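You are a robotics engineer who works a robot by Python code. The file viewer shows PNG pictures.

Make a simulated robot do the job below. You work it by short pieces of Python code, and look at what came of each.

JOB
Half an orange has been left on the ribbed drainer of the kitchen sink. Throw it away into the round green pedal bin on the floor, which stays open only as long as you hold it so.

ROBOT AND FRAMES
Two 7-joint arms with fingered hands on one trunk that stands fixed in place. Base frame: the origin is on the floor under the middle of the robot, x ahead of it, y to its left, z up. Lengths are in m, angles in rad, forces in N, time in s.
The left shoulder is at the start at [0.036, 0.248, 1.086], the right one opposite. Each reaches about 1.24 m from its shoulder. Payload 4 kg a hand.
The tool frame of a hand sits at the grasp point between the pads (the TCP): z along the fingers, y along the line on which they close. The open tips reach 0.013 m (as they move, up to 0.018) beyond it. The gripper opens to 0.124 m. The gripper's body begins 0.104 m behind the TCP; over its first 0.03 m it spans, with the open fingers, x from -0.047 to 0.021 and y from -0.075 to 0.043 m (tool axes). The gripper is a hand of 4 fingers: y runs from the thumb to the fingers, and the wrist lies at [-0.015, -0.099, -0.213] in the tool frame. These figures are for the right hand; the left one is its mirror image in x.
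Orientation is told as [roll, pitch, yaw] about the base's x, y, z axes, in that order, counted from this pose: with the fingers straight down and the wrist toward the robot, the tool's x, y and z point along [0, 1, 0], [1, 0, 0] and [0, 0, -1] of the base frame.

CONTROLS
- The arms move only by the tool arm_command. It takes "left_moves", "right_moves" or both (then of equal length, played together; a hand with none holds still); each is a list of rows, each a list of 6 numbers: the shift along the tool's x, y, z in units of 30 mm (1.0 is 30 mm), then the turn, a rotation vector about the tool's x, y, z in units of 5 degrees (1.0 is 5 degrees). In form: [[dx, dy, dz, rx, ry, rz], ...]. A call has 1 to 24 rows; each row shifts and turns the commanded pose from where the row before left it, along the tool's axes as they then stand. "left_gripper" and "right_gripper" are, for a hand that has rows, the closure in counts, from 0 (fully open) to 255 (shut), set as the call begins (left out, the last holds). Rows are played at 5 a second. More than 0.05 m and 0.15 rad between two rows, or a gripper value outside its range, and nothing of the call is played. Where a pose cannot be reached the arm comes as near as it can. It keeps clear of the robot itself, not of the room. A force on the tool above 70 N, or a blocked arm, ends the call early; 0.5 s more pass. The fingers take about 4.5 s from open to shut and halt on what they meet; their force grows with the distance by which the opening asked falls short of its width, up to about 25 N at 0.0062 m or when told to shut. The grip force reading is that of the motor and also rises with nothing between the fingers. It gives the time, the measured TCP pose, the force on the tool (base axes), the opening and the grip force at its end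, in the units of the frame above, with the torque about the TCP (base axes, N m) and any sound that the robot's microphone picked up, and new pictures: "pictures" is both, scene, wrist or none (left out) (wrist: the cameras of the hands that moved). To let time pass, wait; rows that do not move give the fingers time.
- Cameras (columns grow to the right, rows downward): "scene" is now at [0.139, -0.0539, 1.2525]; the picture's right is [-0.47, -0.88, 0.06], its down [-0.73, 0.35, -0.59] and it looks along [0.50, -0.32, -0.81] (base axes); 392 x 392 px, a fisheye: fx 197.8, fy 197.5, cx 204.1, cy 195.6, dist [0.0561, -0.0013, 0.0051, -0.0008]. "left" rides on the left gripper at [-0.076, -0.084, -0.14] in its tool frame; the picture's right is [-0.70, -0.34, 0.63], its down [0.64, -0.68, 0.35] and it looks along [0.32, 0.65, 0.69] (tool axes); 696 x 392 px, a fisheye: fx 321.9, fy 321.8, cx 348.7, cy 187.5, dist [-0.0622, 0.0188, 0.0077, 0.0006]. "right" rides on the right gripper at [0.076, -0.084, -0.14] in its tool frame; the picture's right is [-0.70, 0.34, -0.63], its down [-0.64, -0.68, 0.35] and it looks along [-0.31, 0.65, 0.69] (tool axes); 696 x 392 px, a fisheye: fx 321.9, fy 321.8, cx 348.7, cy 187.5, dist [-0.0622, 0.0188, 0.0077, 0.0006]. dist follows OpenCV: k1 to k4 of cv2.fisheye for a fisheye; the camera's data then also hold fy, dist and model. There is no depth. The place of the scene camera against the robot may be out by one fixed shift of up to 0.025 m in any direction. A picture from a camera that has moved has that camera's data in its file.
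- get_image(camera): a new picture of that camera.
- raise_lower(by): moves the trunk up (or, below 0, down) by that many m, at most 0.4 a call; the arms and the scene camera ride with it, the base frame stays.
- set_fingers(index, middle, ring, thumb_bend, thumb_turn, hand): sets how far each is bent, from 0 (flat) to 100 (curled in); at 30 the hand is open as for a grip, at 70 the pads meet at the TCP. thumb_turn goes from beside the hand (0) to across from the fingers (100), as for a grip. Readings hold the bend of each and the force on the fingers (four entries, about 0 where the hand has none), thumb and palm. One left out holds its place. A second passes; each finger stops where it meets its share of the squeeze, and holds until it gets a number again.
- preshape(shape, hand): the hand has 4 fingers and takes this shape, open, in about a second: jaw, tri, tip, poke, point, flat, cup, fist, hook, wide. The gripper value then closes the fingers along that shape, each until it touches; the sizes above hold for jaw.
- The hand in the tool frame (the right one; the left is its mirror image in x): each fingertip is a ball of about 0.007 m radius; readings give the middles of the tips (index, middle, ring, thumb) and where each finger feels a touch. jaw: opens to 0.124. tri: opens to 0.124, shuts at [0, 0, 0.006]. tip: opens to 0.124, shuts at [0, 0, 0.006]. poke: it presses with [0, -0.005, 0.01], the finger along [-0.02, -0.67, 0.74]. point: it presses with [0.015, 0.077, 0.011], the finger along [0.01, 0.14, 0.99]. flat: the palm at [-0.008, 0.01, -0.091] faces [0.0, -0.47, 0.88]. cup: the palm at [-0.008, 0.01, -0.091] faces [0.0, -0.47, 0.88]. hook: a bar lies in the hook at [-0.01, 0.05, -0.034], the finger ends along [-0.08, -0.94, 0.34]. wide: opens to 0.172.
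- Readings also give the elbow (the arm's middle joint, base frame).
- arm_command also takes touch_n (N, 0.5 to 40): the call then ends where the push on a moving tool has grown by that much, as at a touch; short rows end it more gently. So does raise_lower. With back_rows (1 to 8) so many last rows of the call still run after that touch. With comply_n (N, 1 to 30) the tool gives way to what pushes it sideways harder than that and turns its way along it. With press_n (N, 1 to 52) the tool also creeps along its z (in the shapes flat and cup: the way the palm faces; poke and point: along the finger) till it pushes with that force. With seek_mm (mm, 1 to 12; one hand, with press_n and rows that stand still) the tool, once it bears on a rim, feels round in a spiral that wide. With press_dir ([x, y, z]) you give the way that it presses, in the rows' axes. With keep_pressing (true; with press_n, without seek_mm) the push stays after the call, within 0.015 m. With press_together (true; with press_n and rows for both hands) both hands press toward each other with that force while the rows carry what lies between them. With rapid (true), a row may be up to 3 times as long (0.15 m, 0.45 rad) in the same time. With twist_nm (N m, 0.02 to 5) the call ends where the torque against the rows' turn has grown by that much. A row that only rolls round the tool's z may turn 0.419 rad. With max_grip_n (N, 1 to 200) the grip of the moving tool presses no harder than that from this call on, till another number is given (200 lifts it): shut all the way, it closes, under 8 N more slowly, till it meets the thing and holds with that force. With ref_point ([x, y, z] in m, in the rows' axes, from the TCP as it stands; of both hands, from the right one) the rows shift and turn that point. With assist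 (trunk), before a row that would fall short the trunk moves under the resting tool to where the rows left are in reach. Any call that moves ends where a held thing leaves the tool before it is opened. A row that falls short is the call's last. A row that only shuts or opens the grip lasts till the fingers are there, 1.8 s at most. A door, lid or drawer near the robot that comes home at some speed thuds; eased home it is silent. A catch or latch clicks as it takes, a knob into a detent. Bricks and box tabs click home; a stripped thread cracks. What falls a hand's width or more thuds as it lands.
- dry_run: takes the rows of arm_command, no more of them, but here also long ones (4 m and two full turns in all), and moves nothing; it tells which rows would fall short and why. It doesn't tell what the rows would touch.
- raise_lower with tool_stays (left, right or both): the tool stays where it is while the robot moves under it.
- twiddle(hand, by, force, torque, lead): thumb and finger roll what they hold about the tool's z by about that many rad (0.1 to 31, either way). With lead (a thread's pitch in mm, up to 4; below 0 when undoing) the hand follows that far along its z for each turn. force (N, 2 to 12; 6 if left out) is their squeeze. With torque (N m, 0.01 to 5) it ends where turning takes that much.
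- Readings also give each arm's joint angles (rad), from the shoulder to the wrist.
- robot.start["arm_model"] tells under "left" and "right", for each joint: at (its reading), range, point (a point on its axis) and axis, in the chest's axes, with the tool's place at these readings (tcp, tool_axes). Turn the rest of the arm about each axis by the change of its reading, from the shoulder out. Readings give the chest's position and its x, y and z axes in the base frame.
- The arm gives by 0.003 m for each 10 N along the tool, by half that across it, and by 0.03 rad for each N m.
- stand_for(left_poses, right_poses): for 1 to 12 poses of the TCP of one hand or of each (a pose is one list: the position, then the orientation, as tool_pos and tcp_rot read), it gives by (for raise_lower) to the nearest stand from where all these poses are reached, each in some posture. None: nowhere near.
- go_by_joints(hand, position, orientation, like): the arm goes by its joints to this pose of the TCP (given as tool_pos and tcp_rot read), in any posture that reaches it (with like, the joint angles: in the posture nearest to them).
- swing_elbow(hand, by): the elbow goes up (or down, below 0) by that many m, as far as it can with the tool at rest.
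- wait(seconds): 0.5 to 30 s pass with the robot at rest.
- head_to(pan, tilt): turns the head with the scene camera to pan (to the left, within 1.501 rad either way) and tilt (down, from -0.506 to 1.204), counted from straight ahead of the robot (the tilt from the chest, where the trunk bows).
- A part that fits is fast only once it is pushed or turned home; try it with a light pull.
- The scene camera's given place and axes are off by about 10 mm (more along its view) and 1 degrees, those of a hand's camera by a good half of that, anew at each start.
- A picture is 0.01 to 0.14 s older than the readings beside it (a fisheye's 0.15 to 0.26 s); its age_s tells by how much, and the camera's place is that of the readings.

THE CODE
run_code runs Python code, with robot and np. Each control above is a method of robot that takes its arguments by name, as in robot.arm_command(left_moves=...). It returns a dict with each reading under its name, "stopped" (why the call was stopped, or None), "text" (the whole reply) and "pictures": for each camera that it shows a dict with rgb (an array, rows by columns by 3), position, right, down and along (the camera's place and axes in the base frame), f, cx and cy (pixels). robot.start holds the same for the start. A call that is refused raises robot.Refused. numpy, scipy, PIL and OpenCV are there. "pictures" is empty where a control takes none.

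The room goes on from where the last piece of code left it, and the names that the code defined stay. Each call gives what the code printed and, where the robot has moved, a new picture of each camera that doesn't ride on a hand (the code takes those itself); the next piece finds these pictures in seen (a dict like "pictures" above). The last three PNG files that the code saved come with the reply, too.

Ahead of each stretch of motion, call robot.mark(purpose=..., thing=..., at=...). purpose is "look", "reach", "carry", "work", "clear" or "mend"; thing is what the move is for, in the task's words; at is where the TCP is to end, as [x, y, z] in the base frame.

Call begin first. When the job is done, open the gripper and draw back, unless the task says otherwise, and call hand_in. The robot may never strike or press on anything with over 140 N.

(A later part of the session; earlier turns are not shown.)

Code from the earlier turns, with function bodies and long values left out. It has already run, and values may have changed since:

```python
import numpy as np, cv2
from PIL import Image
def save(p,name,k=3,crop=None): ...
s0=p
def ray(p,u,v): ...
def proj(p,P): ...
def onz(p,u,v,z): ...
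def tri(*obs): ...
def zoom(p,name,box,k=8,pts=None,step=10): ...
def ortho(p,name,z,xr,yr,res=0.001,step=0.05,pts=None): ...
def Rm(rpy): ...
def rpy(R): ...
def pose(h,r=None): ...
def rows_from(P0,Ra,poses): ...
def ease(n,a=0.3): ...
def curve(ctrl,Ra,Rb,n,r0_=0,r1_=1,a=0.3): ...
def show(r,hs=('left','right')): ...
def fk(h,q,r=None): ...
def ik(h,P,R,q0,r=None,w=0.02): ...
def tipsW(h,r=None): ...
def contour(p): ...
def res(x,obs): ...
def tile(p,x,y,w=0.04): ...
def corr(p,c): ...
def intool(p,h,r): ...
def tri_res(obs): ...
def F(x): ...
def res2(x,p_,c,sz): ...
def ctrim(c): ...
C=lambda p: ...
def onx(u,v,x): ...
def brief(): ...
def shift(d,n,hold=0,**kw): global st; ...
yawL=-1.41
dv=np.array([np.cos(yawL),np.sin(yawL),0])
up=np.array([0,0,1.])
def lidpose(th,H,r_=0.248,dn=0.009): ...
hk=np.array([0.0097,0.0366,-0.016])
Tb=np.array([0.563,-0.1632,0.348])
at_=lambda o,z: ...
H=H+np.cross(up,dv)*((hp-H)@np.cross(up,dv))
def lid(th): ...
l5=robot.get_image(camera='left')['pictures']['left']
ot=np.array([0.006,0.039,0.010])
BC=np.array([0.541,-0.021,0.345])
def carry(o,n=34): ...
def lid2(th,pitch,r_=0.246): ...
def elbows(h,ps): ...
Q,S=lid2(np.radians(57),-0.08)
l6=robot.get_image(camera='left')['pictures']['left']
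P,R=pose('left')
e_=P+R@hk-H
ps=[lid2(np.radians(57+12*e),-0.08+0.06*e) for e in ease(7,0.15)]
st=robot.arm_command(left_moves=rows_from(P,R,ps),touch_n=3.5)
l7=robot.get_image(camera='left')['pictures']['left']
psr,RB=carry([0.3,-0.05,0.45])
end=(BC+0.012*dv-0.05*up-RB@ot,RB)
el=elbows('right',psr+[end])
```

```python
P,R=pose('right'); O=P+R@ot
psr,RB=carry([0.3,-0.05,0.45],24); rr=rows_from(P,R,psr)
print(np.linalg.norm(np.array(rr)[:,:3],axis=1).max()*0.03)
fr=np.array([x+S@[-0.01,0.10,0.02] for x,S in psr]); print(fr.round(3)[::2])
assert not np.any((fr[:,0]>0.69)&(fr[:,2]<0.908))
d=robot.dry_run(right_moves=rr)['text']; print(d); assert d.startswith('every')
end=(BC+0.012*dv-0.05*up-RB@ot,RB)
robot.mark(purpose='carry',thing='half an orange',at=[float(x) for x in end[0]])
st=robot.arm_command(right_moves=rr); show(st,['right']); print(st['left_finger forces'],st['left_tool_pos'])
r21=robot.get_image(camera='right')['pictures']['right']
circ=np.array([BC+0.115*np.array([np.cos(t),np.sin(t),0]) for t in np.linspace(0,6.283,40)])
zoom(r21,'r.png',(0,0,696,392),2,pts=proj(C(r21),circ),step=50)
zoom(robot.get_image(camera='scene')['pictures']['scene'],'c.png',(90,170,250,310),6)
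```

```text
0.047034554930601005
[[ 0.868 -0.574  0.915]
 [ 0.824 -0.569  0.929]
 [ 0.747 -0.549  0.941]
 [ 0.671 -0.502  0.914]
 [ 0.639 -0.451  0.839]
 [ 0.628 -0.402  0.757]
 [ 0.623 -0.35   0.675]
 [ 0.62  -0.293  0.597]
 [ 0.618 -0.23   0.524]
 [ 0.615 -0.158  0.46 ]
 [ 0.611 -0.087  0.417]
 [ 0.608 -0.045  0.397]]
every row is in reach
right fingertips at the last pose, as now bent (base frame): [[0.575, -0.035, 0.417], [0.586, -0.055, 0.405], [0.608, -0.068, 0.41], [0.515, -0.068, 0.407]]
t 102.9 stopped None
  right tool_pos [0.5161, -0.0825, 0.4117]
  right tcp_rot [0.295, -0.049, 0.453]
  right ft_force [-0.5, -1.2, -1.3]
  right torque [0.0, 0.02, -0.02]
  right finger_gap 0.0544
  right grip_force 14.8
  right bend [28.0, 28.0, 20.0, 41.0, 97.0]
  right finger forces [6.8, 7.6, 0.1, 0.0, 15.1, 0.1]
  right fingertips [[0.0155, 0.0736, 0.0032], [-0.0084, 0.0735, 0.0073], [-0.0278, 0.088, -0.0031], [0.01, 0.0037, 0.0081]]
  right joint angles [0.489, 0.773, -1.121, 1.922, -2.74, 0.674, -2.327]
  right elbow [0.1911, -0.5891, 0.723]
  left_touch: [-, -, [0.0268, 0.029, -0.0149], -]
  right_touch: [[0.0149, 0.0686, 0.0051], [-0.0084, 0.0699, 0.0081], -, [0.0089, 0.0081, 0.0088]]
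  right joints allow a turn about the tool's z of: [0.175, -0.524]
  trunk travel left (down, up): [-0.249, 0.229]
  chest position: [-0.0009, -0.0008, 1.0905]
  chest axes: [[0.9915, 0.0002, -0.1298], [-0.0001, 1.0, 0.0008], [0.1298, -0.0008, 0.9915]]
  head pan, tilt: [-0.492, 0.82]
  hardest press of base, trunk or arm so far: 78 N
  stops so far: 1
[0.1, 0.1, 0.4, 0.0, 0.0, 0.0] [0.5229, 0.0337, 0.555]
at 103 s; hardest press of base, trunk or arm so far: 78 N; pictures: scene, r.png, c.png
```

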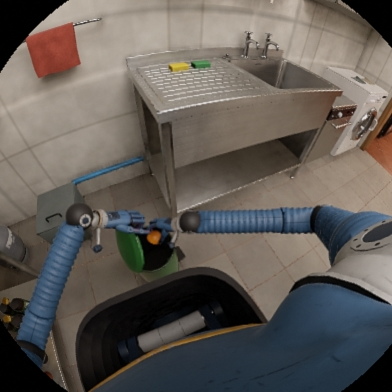

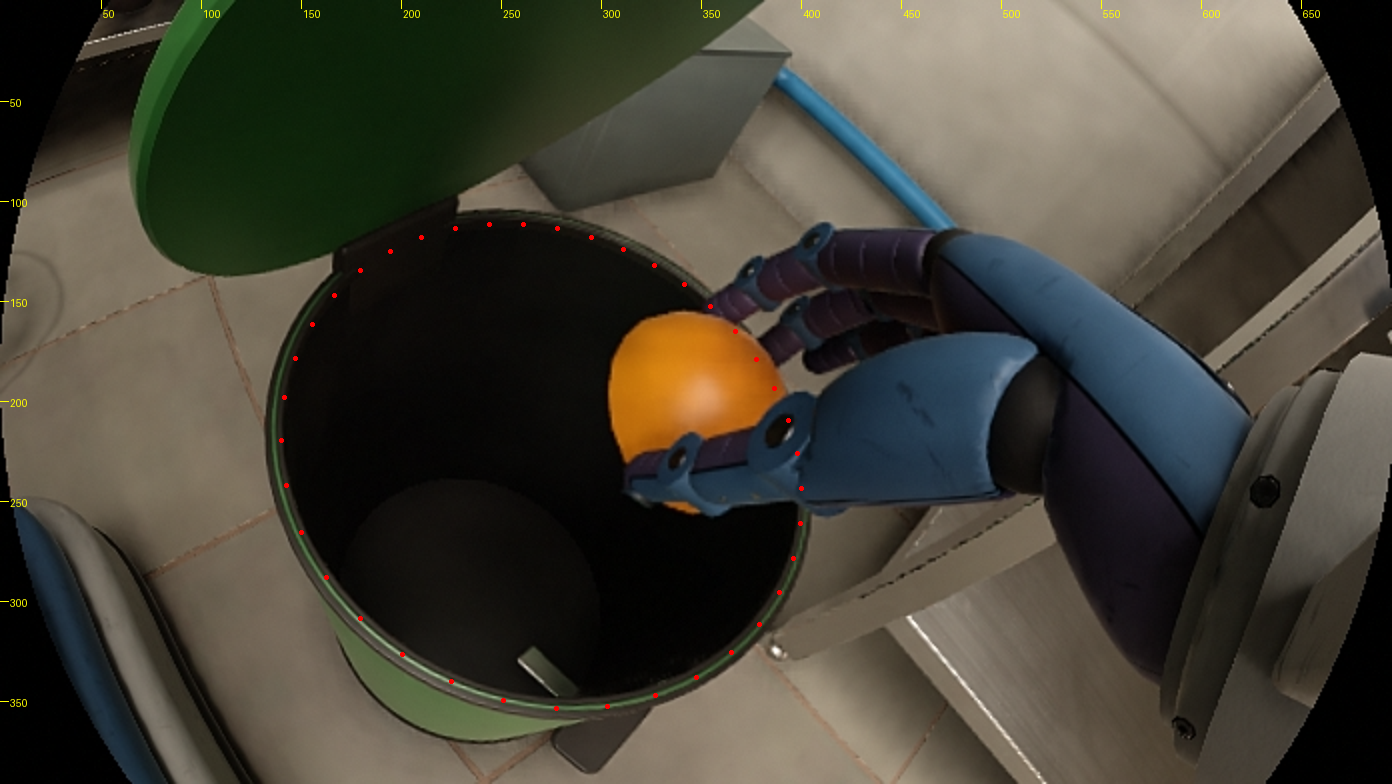

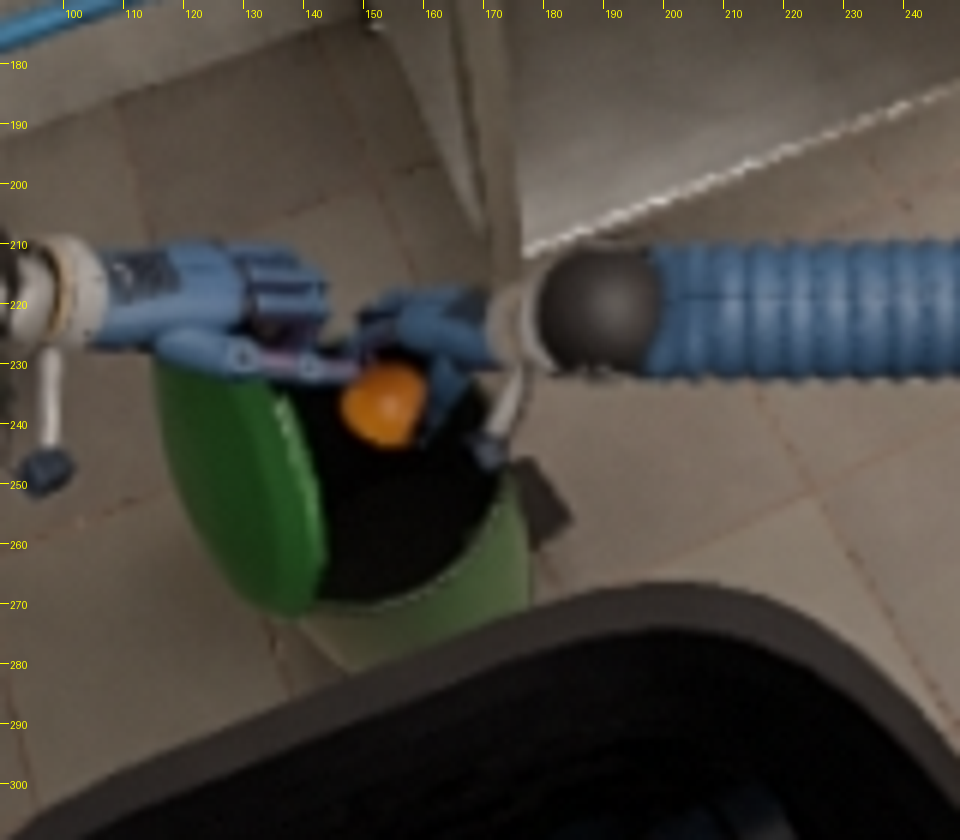

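```python
P,R=pose('right'); Pab=P.copy()
E=BC+0.005*dv-0.05*up-RB@ot
ps=curve([P,[E[0],E[1]-0.005,P[2]-0.04],E],R,RB,8,a=0.4); rr=rows_from(P,R,ps)
d=robot.dry_run(right_moves=rr)['text']; print(d); assert d.startswith('every')
st=robot.arm_command(right_moves=rr); brief()
assert not st['stopped']
robot.mark(purpose='clear',thing='half an orange',at=[0.5,-0.36,0.62])
st=robot.set_fingers(index=18,middle=18,hand='right'); show(st,['right'])
r22=robot.get_image(camera='right')['pictures']['right']; save(r22,'r.png',2)
```

```text
every row is in reach
right fingertips at the last pose, as now bent (base frame): [[0.569, -0.003, 0.306], [0.58, -0.023, 0.295], [0.602, -0.036, 0.299], [0.509, -0.037, 0.296]]
104.8 z [0.5107, -0.0488, 0.3] F None [-0.01, 0.02, 0.04] ff [6.8, 7.6, 0.0, 0.1, 15.2, 0.1] bend [28.0, 28.0, 20.0, 41.0, 97.0] d [0.0703 0.0722] tipz [0.3055 0.2944 0.2993 0.2955]
     [[0.0155, 0.0736, 0.0032], [-0.0084, 0.0735, 0.0073], [-0.0278, 0.088, -0.0031], [0.01, 0.0037, 0.0081]] [[0.0157, 0.0685, 0.0048], [-0.0078, 0.0699, 0.0077], None, [0.0092, 0.0075, 0.009]] None
t 106.1 stopped None
  right tool_pos [0.5119, -0.0493, 0.3003]
  right tcp_rot [0.302, -0.055, 0.444]
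  right ft_force [0.3, 0.2, 0.8]
  right torque [0.01, 0.01, -0.02]
  right finger_gap 0.0735
  right grip_force 0.0
  right bend [18.0, 18.0, 20.0, 93.0, 97.0]
  right finger forces [0.0, 0.0, 0.0, 0.1, 0.0, 0.1]
  right fingertips [[0.0103, 0.091, -0.0043], [-0.0097, 0.0948, 0.0023], [-0.0278, 0.088, -0.0031], [0.0104, 0.0029, 0.0082]]
  right joint angles [0.428, 0.634, -1.143, 1.681, -2.845, 0.531, -2.332]
  right elbow [0.1794, -0.5279, 0.6745]
  left_touch: [-, -, [0.028, 0.03, -0.0153], -]
  trunk travel left (down, up): [-0.249, 0.229]
  chest position: [-0.001, -0.0004, 1.0905]
  chest axes: [[0.9916, 0.0, -0.1297], [0.0, 1.0, 0.0004], [0.1297, -0.0004, 0.9916]]
  head pan, tilt: [-0.492, 0.82]
  heard: thud
  hardest press of base, trunk or arm so far: 78 N
  stops so far: 1
at 106 s; hardest press of base, trunk or arm so far: 78 N; pictures: scene, r.png
```

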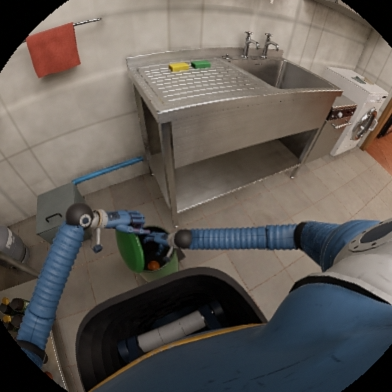

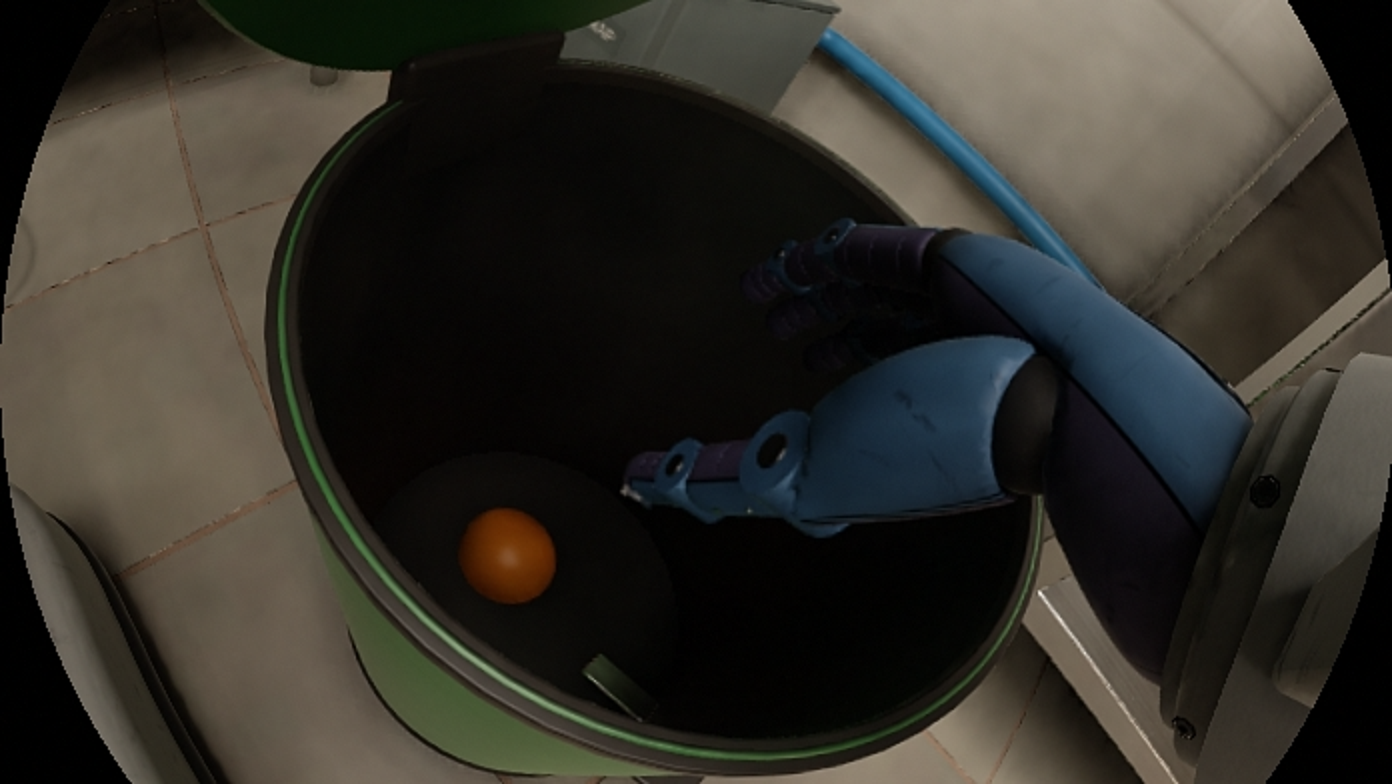

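```python
P,R=pose('right')
ps=curve([P,P+[0,-0.005,0.07],Pab+[0,-0.01,0.015],[0.525,-0.22,0.48],[0.52,-0.39,0.68]],R,Rm([0.17,0,0.28]),17,0.25,1,a=0.3); rr=rows_from(P,R,ps)
d=robot.dry_run(right_moves=rr)['text']; print(d); assert d.startswith('every')
robot.mark(purpose='clear',thing='half an orange',at=[0.52,-0.39,0.68])
st=robot.arm_command(right_moves=rr); brief()
P,R=pose('left')
def lidc(deg): 
    f=np.clip(deg/69,0,1); return lid2(np.radians(deg),0.28-0.30*f,0.246+0.003*np.clip((30-deg)/20,0,1))
psl=[lidc(69-69*e) for e in ease(21,0.35)]+[lidc(x) for x in (-0.5,-1.2,-2.2)]
print(elbows('left',psl)[::3])
Pe,Re=psl[-1]
out=curve([Pe,Pe+0.03*dv-0.003*up,Pe+0.05*dv+0.01*up,Pe+0.05*dv+0.1*up,Pe+0.0*dv+0.22*up],Re,Rm([0,0.15,yawL]),12)
print(robot.dry_run(left_moves=rows_from(P,R,psl))['text'])
print(robot.dry_run(left_moves=rows_from(P,R,psl[1::2]+out))['text'])
print(elbows('left',psl+out)[-12::3])
```

```text
every row is in reach
right fingertips at the last pose, as now bent (base frame): [[0.606, -0.355, 0.686], [0.615, -0.372, 0.676], [0.613, -0.392, 0.678], [0.52, -0.378, 0.674]]
110.0 z [0.5216, -0.3891, 0.6788] F None [0.04, -0.01, 0.02] ff [0.0, 0.0, 0.1, 0.1, 0.0, 0.1] bend [18.0, 18.0, 20.0, 93.0, 97.0] d [0.0884 0.0943] tipz [0.6833 0.6744 0.6766 0.6725]
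     [[0.0099, 0.0905, -0.0033], [-0.0097, 0.0948, 0.0023], [-0.0278, 0.088, -0.0031], [0.0104, 0.0029, 0.0082]] None None
[[0.197 0.48  0.649]
 [0.205 0.465 0.645]
 [0.222 0.429 0.636]
 [0.235 0.389 0.627]
 [0.243 0.354 0.621]
 [0.247 0.324 0.618]
 [0.248 0.306 0.616]
 [0.248 0.3   0.615]
 [0.247 0.298 0.614]]
every row is in reach
left fingertips at the last pose, as now bent (base frame): [[0.545, -0.155, 0.33], [0.562, -0.154, 0.322], [0.579, -0.147, 0.329], [0.502, -0.201, 0.351]]
every row is in reach
left fingertips at the last pose, as now bent (base frame): [[0.545, -0.153, 0.556], [0.562, -0.154, 0.547], [0.579, -0.146, 0.554], [0.501, -0.196, 0.581]]
[[0.248 0.293 0.614]
 [0.261 0.27  0.619]
 [0.267 0.295 0.624]
 [0.274 0.323 0.63 ]]
at 110 s; hardest press of base, trunk or arm so far: 78 N; pictures: scene
```

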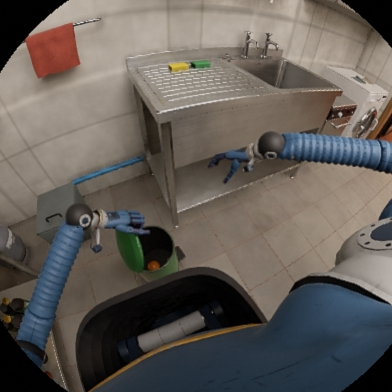

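```python
robot.mark(purpose='work',thing='lid of the green pedal bin',at=[float(x) for x in Pe])
rr=rows_from(P,R,psl)
st=robot.arm_command(left_moves=rr,right_moves=[[0]*6]*len(rr),right_gripper=0); show(st,['left']); print(tipsW('left').round(4),st['right_finger_gap'])
l8=robot.get_image(camera='left')['pictures']['left']; save(l8,'l.png',1.5)
```

```text
t 115.2 stopped None
  left tool_pos [0.547, -0.1133, 0.3241]
  left tcp_rot [0.0, 0.279, -1.41]
  left ft_force [0.2, 0.0, -0.8]
  left torque [0.01, -0.02, -0.02]
  left finger_gap 0.04
  left grip_force 0.1
  left bend [57.0, 51.0, 56.0, 100.0, 14.0]
  left finger forces [0.1, 0.0, 0.1, 0.1, 0.0, 0.1]
  left fingertips [[-0.0078, 0.0374, -0.0167], [0.0095, 0.0418, -0.0089], [0.0269, 0.036, -0.0152], [-0.0571, 0.069, -0.0476]]
  left joint angles [0.511, 0.154, -0.983, 1.429, 0.586, -1.204, -0.534]
  left elbow [0.2513, 0.2993, 0.6131]
  left joints allow a turn about the tool's z of: [2.793, -0.698]
  right joints allow a turn about the tool's z of: [5.76, -0.175]
  trunk travel left (down, up): [-0.249, 0.229]
  chest position: [0.0009, -0.0049, 1.0903]
  chest axes: [[0.9916, 0.0005, -0.1295], [0.0, 1.0, 0.0039], [0.1295, -0.0038, 0.9916]]
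  head pan, tilt: [-0.492, 0.82]
  heard: thud
  hardest press of base, trunk or arm so far: 78 N
  stops so far: 1
[[ 0.5458 -0.1546  0.3299]
 [ 0.5632 -0.1539  0.3211]
 [ 0.5798 -0.1473  0.3288]
 [ 0.5034 -0.2009  0.3509]] 0.1236
at 115 s; hardest press of base, trunk or arm so far: 78 N; pictures: scene, l.png
```

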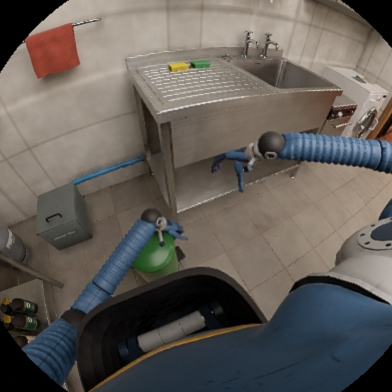

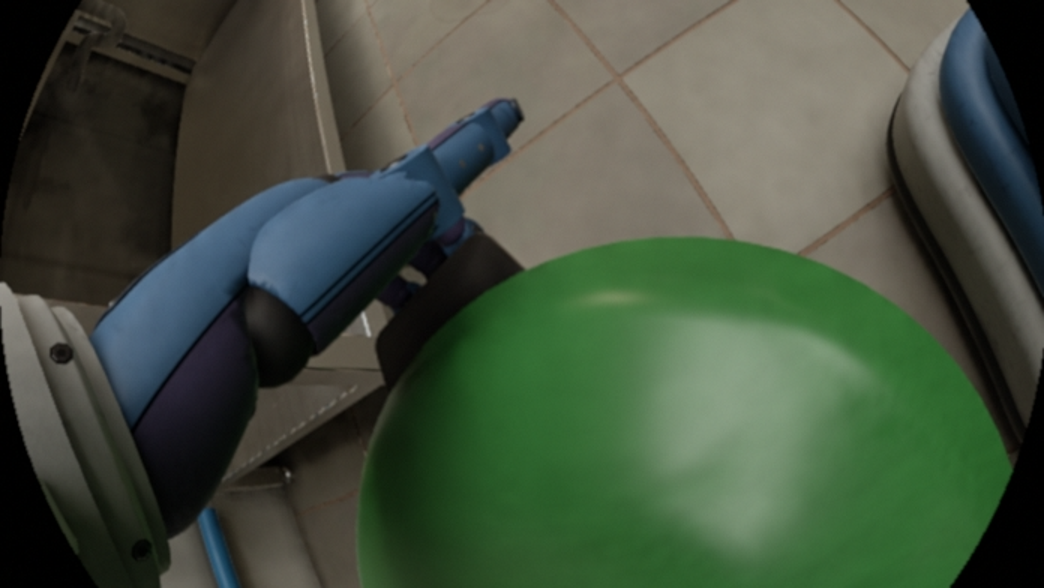

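```python
P,R=pose('left')
out=curve([P,P+0.03*dv-0.003*up,P+0.05*dv+0.005*up,P+0.05*dv+0.1*up,P+np.array([-0.02,0.12,0.28])],R,Rm([0,0.2,-1.1]),14,0.4,1)
rr=rows_from(P,R,out); print(elbows('left',out)[::2]); print([(round((x+s_@hk-Tb)@dv,3),round((x+s_@hk-Tb)[2],3)) for x,s_ in out])
d=robot.dry_run(left_moves=rr)['text']; print(d); assert d.startswith('every') and elbows('left',out)[:,1].max()<0.49
robot.mark(purpose='clear',thing='lid of the green pedal bin',at=[float(x) for x in out[-1][0]])
st=robot.arm_command(left_moves=rr); show(st,['left'])
if not st['stopped']: st=robot.preshape(shape='jaw',hand='left'); print(st['stopped'],st['left_finger_gap'])
sn=robot.get_image(camera='scene')['pictures']['scene']
Image.fromarray(np.hstack([cv2.resize(x['rgb'],None,fx=2.3,fy=2.3,interpolation=cv2.INTER_CUBIC) for x in (s0,sn)])).save('m.png')
save(robot.get_image(camera='right')['pictures']['right'],'r.png',2)
```

```text
[[0.249 0.296 0.615]
 [0.256 0.275 0.616]
 [0.269 0.265 0.622]
 [0.272 0.295 0.626]
 [0.262 0.331 0.626]
 [0.251 0.365 0.628]
 [0.243 0.393 0.633]
 [0.24  0.404 0.635]]
[(np.float64(-0.006), np.float64(-0.019)), (np.float64(0.012), np.float64(-0.019)), (np.float64(0.031), np.float64(-0.001)), (np.float64(0.033), np.float64(0.031)), (np.float64(0.023), np.float64(0.063)), (np.float64(0.006), np.float64(0.093)), (np.float64(-0.013), np.float64(0.121)), (np.float64(-0.035), np.float64(0.149)), (np.float64(-0.057), np.float64(0.175)), (np.float64(-0.08), np.float64(0.201)), (np.float64(-0.103), np.float64(0.226)), (np.float64(-0.122), np.float64(0.247)), (np.float64(-0.135), np.float64(0.26)), (np.float64(-0.139), np.float64(0.265))]
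every row is in reach
left fingertips at the last pose, as now bent (base frame): [[0.537, -0.033, 0.613], [0.554, -0.027, 0.605], [0.567, -0.015, 0.612], [0.51, -0.087, 0.637]]
t 118.3 stopped None
  left tool_pos [0.5272, 0.0067, 0.6041]
  left tcp_rot [0.002, 0.198, -1.106]
  left ft_force [0.6, -0.7, 0.3]
  left torque [0.0, 0.04, -0.01]
  left finger_gap 0.04
  left grip_force 0.0
  left bend [57.0, 51.0, 56.0, 100.0, 14.0]
  left finger forces [0.1, 0.0, 0.0, 0.0, 0.0, 0.0]
  left fingertips [[-0.0078, 0.0374, -0.0167], [0.0095, 0.0418, -0.0089], [0.0269, 0.036, -0.0152], [-0.0571, 0.069, -0.0476]]
  left joint angles [0.492, 0.356, -0.723, 2.084, 0.648, -1.618, -0.145]
  left elbow [0.2399, 0.4101, 0.6336]
  left joints allow a turn about the tool's z of: [3.491, -1.396]
  trunk travel left (down, up): [-0.249, 0.229]
  chest position: [-0.0, -0.0034, 1.0898]
  chest axes: [[0.9916, 0.0004, -0.1291], [0.0, 1.0, 0.003], [0.1291, -0.0029, 0.9916]]
  head pan, tilt: [-0.492, 0.82]
  hardest press of base, trunk or arm so far: 78 N
  stops so far: 1
None 0.1129
at 120 s; hardest press of base, trunk or arm so far: 78 N; pictures: scene, m.png, r.png
```

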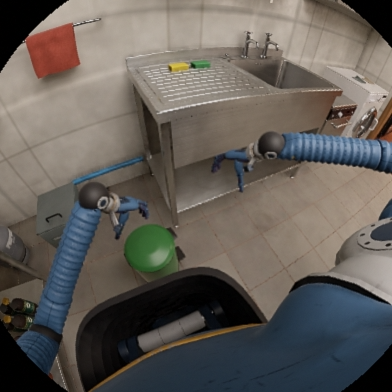

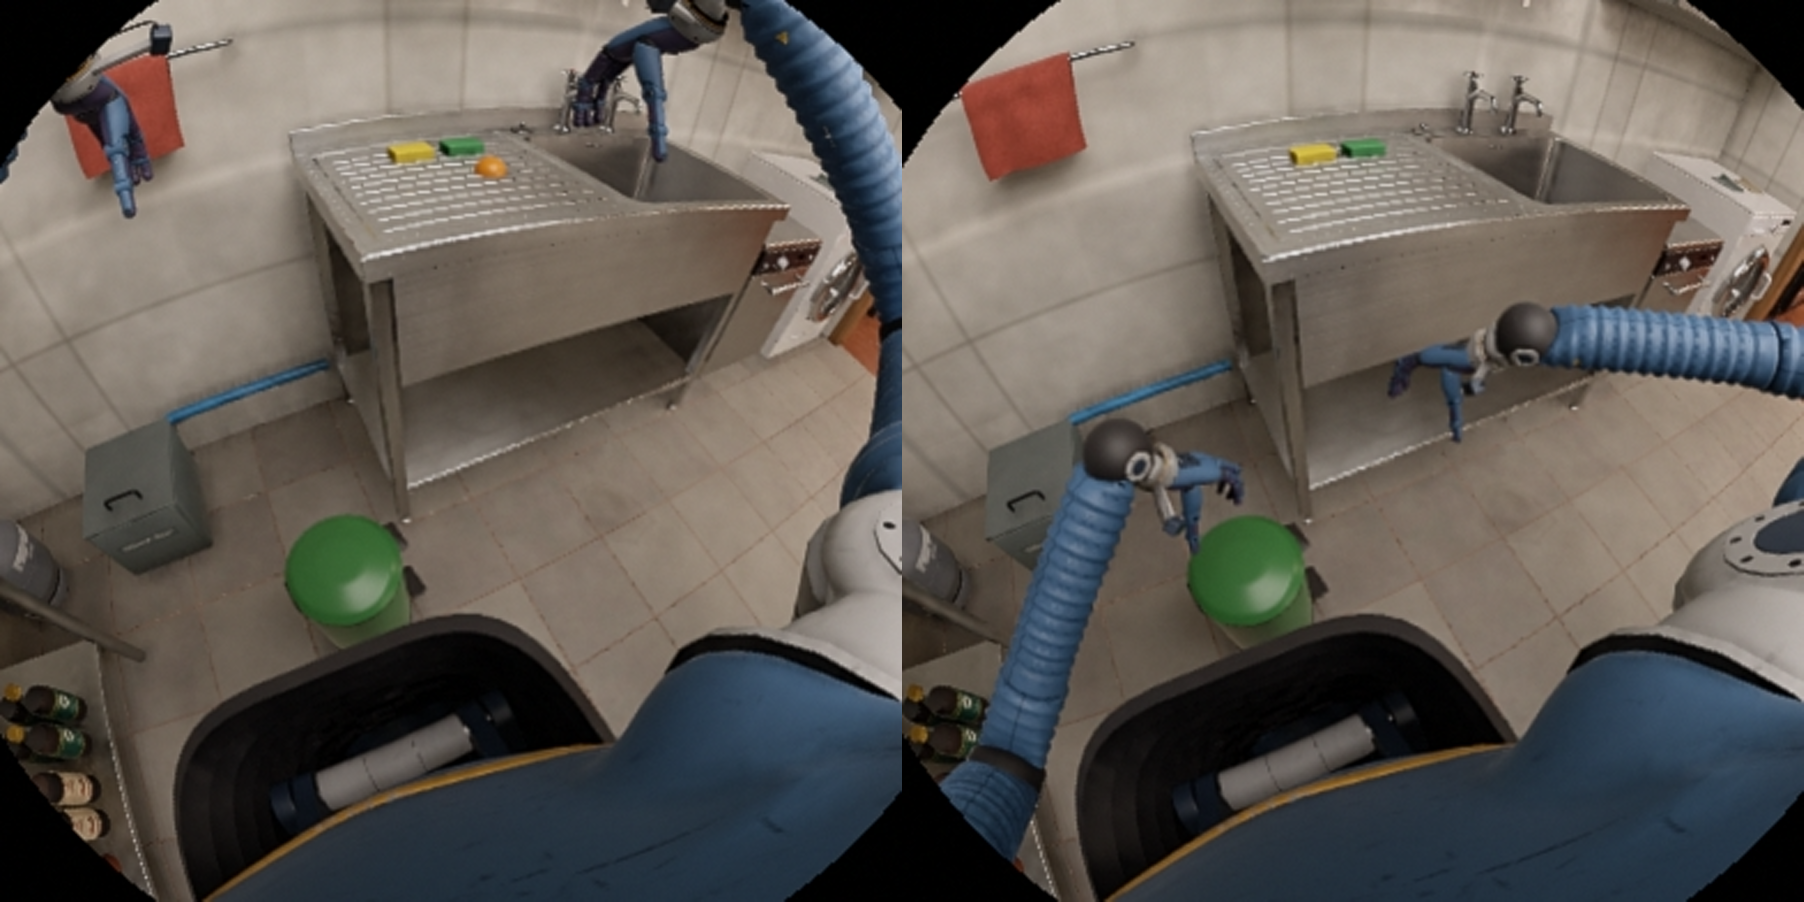

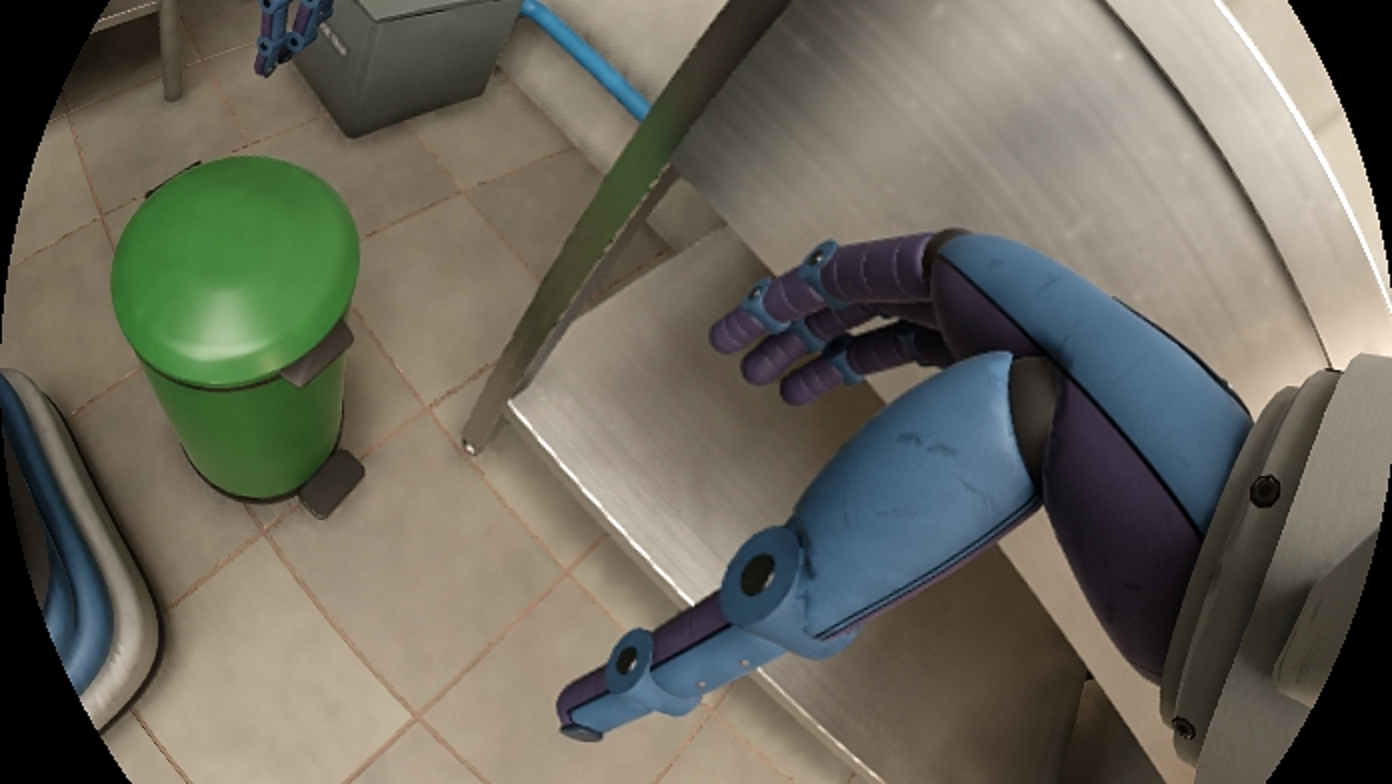

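```python
robot.mark(purpose='look',thing='the table that the left elbow touched',at=[float(x) for x in st['left_tool_pos']])
st=robot.head_to(pan=1.0,tilt=0.7); print(st['stopped'],st['left_finger_gap'],st['right_finger_gap'])
save(robot.get_image(camera='scene')['pictures']['scene'],'scene.png',3)
```

```text
None 0.1239 0.1236
at 122 s; hardest press of base, trunk or arm so far: 78 N; pictures: scene, scene.png
```

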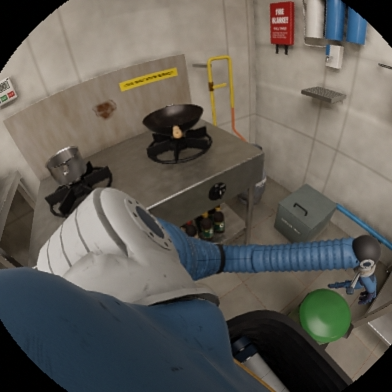

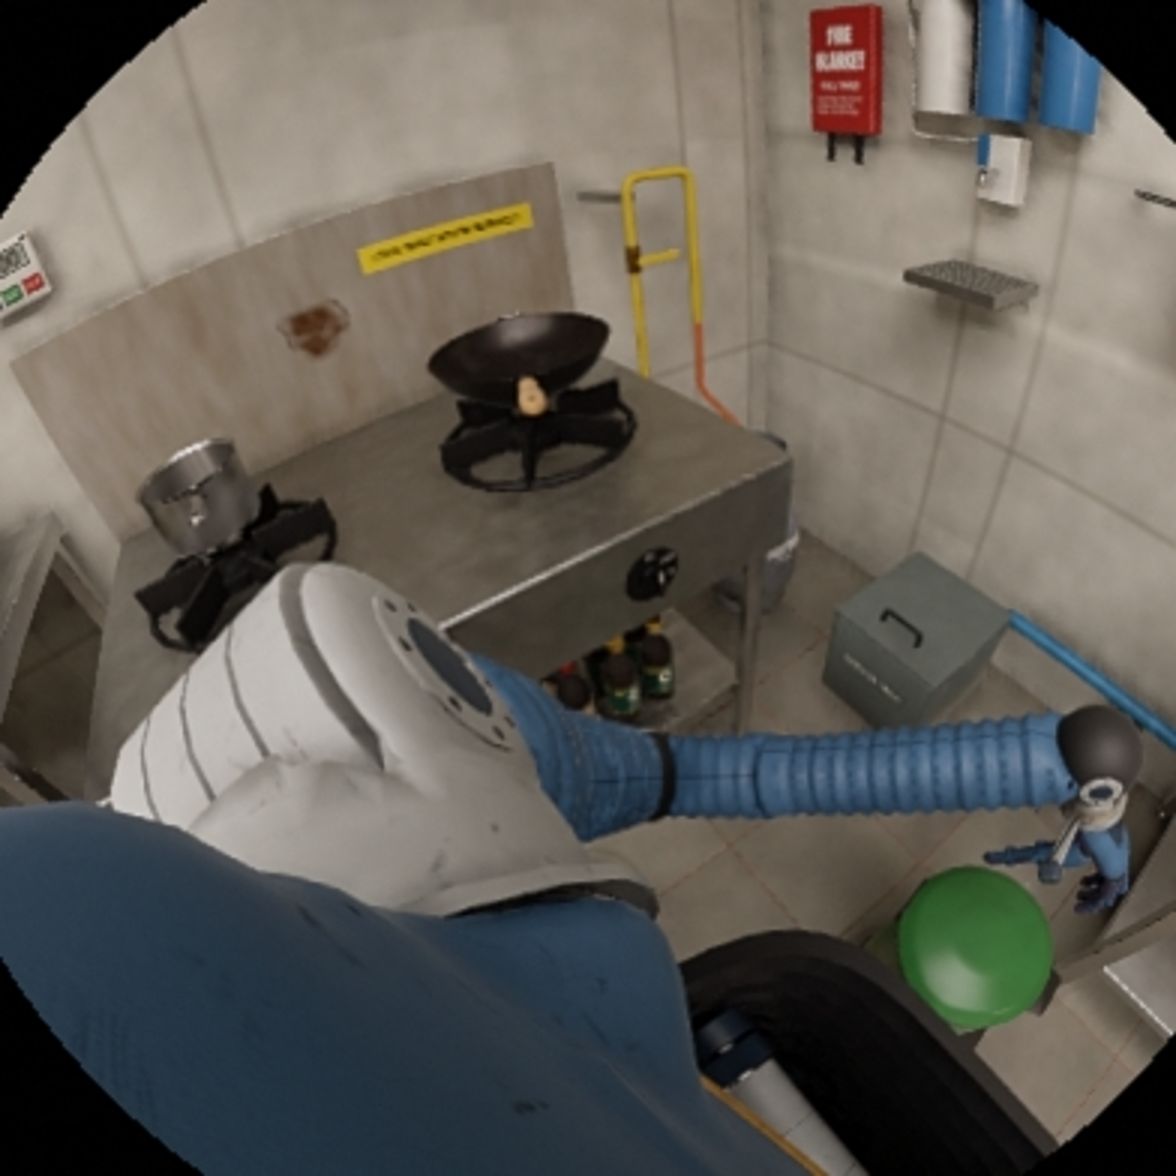

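```python
sn=seen['scene']
for nm,uv,y in (('knob',(220,190),0.59),('top edge',(190,188),0.62)):
    d_=ray(sn,*uv); print(nm,(sn['position']+d_*(y-sn['position'][1])/d_[1]).round(3))
zoom(sn,'a.png',(140,100,270,225),8,pts=proj(sn,[[0.329,0.62,0.797]]))
```

```text
knob [0.435 0.59  0.727]
top edge [0.32  0.62  0.784]
at 122 s; hardest press of base, trunk or arm so far: 78 N; pictures: a.png
```

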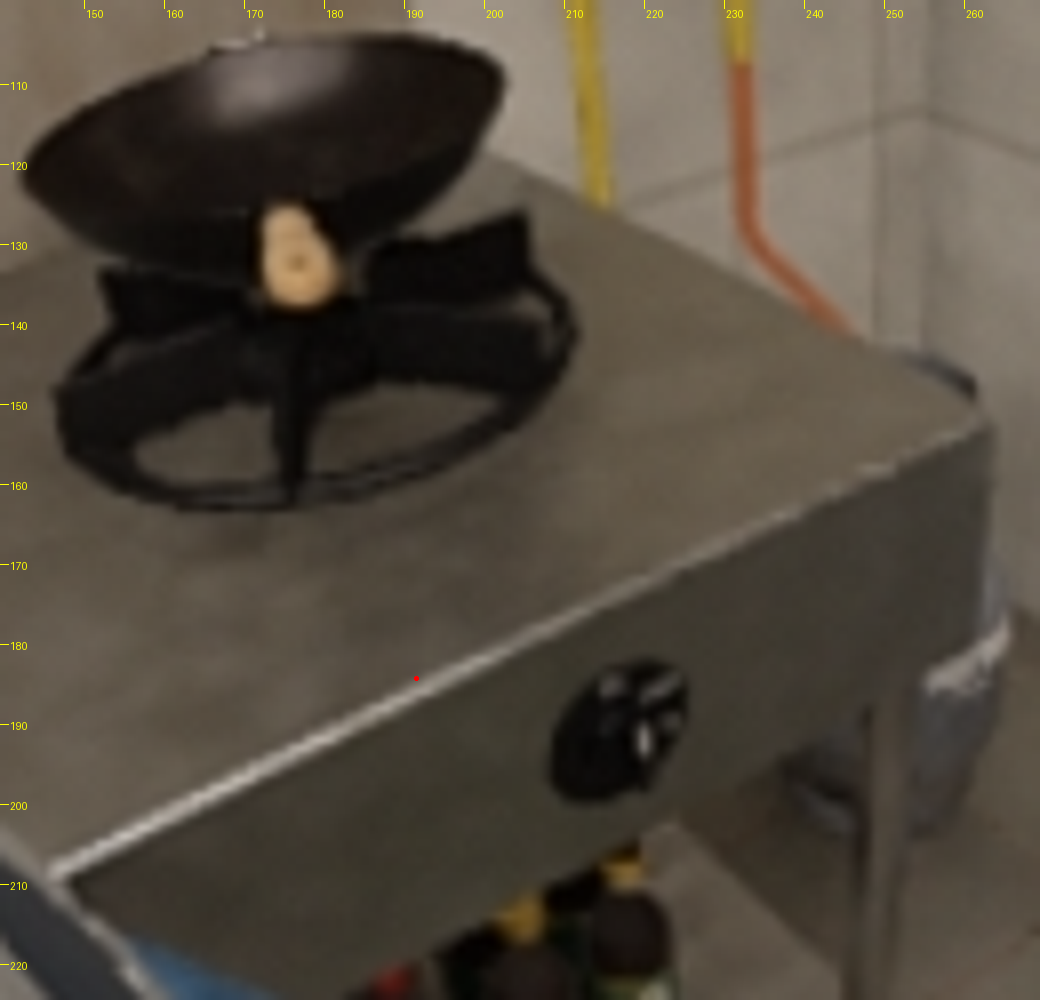

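Request:
hand_in()

```text
Handed in.
```

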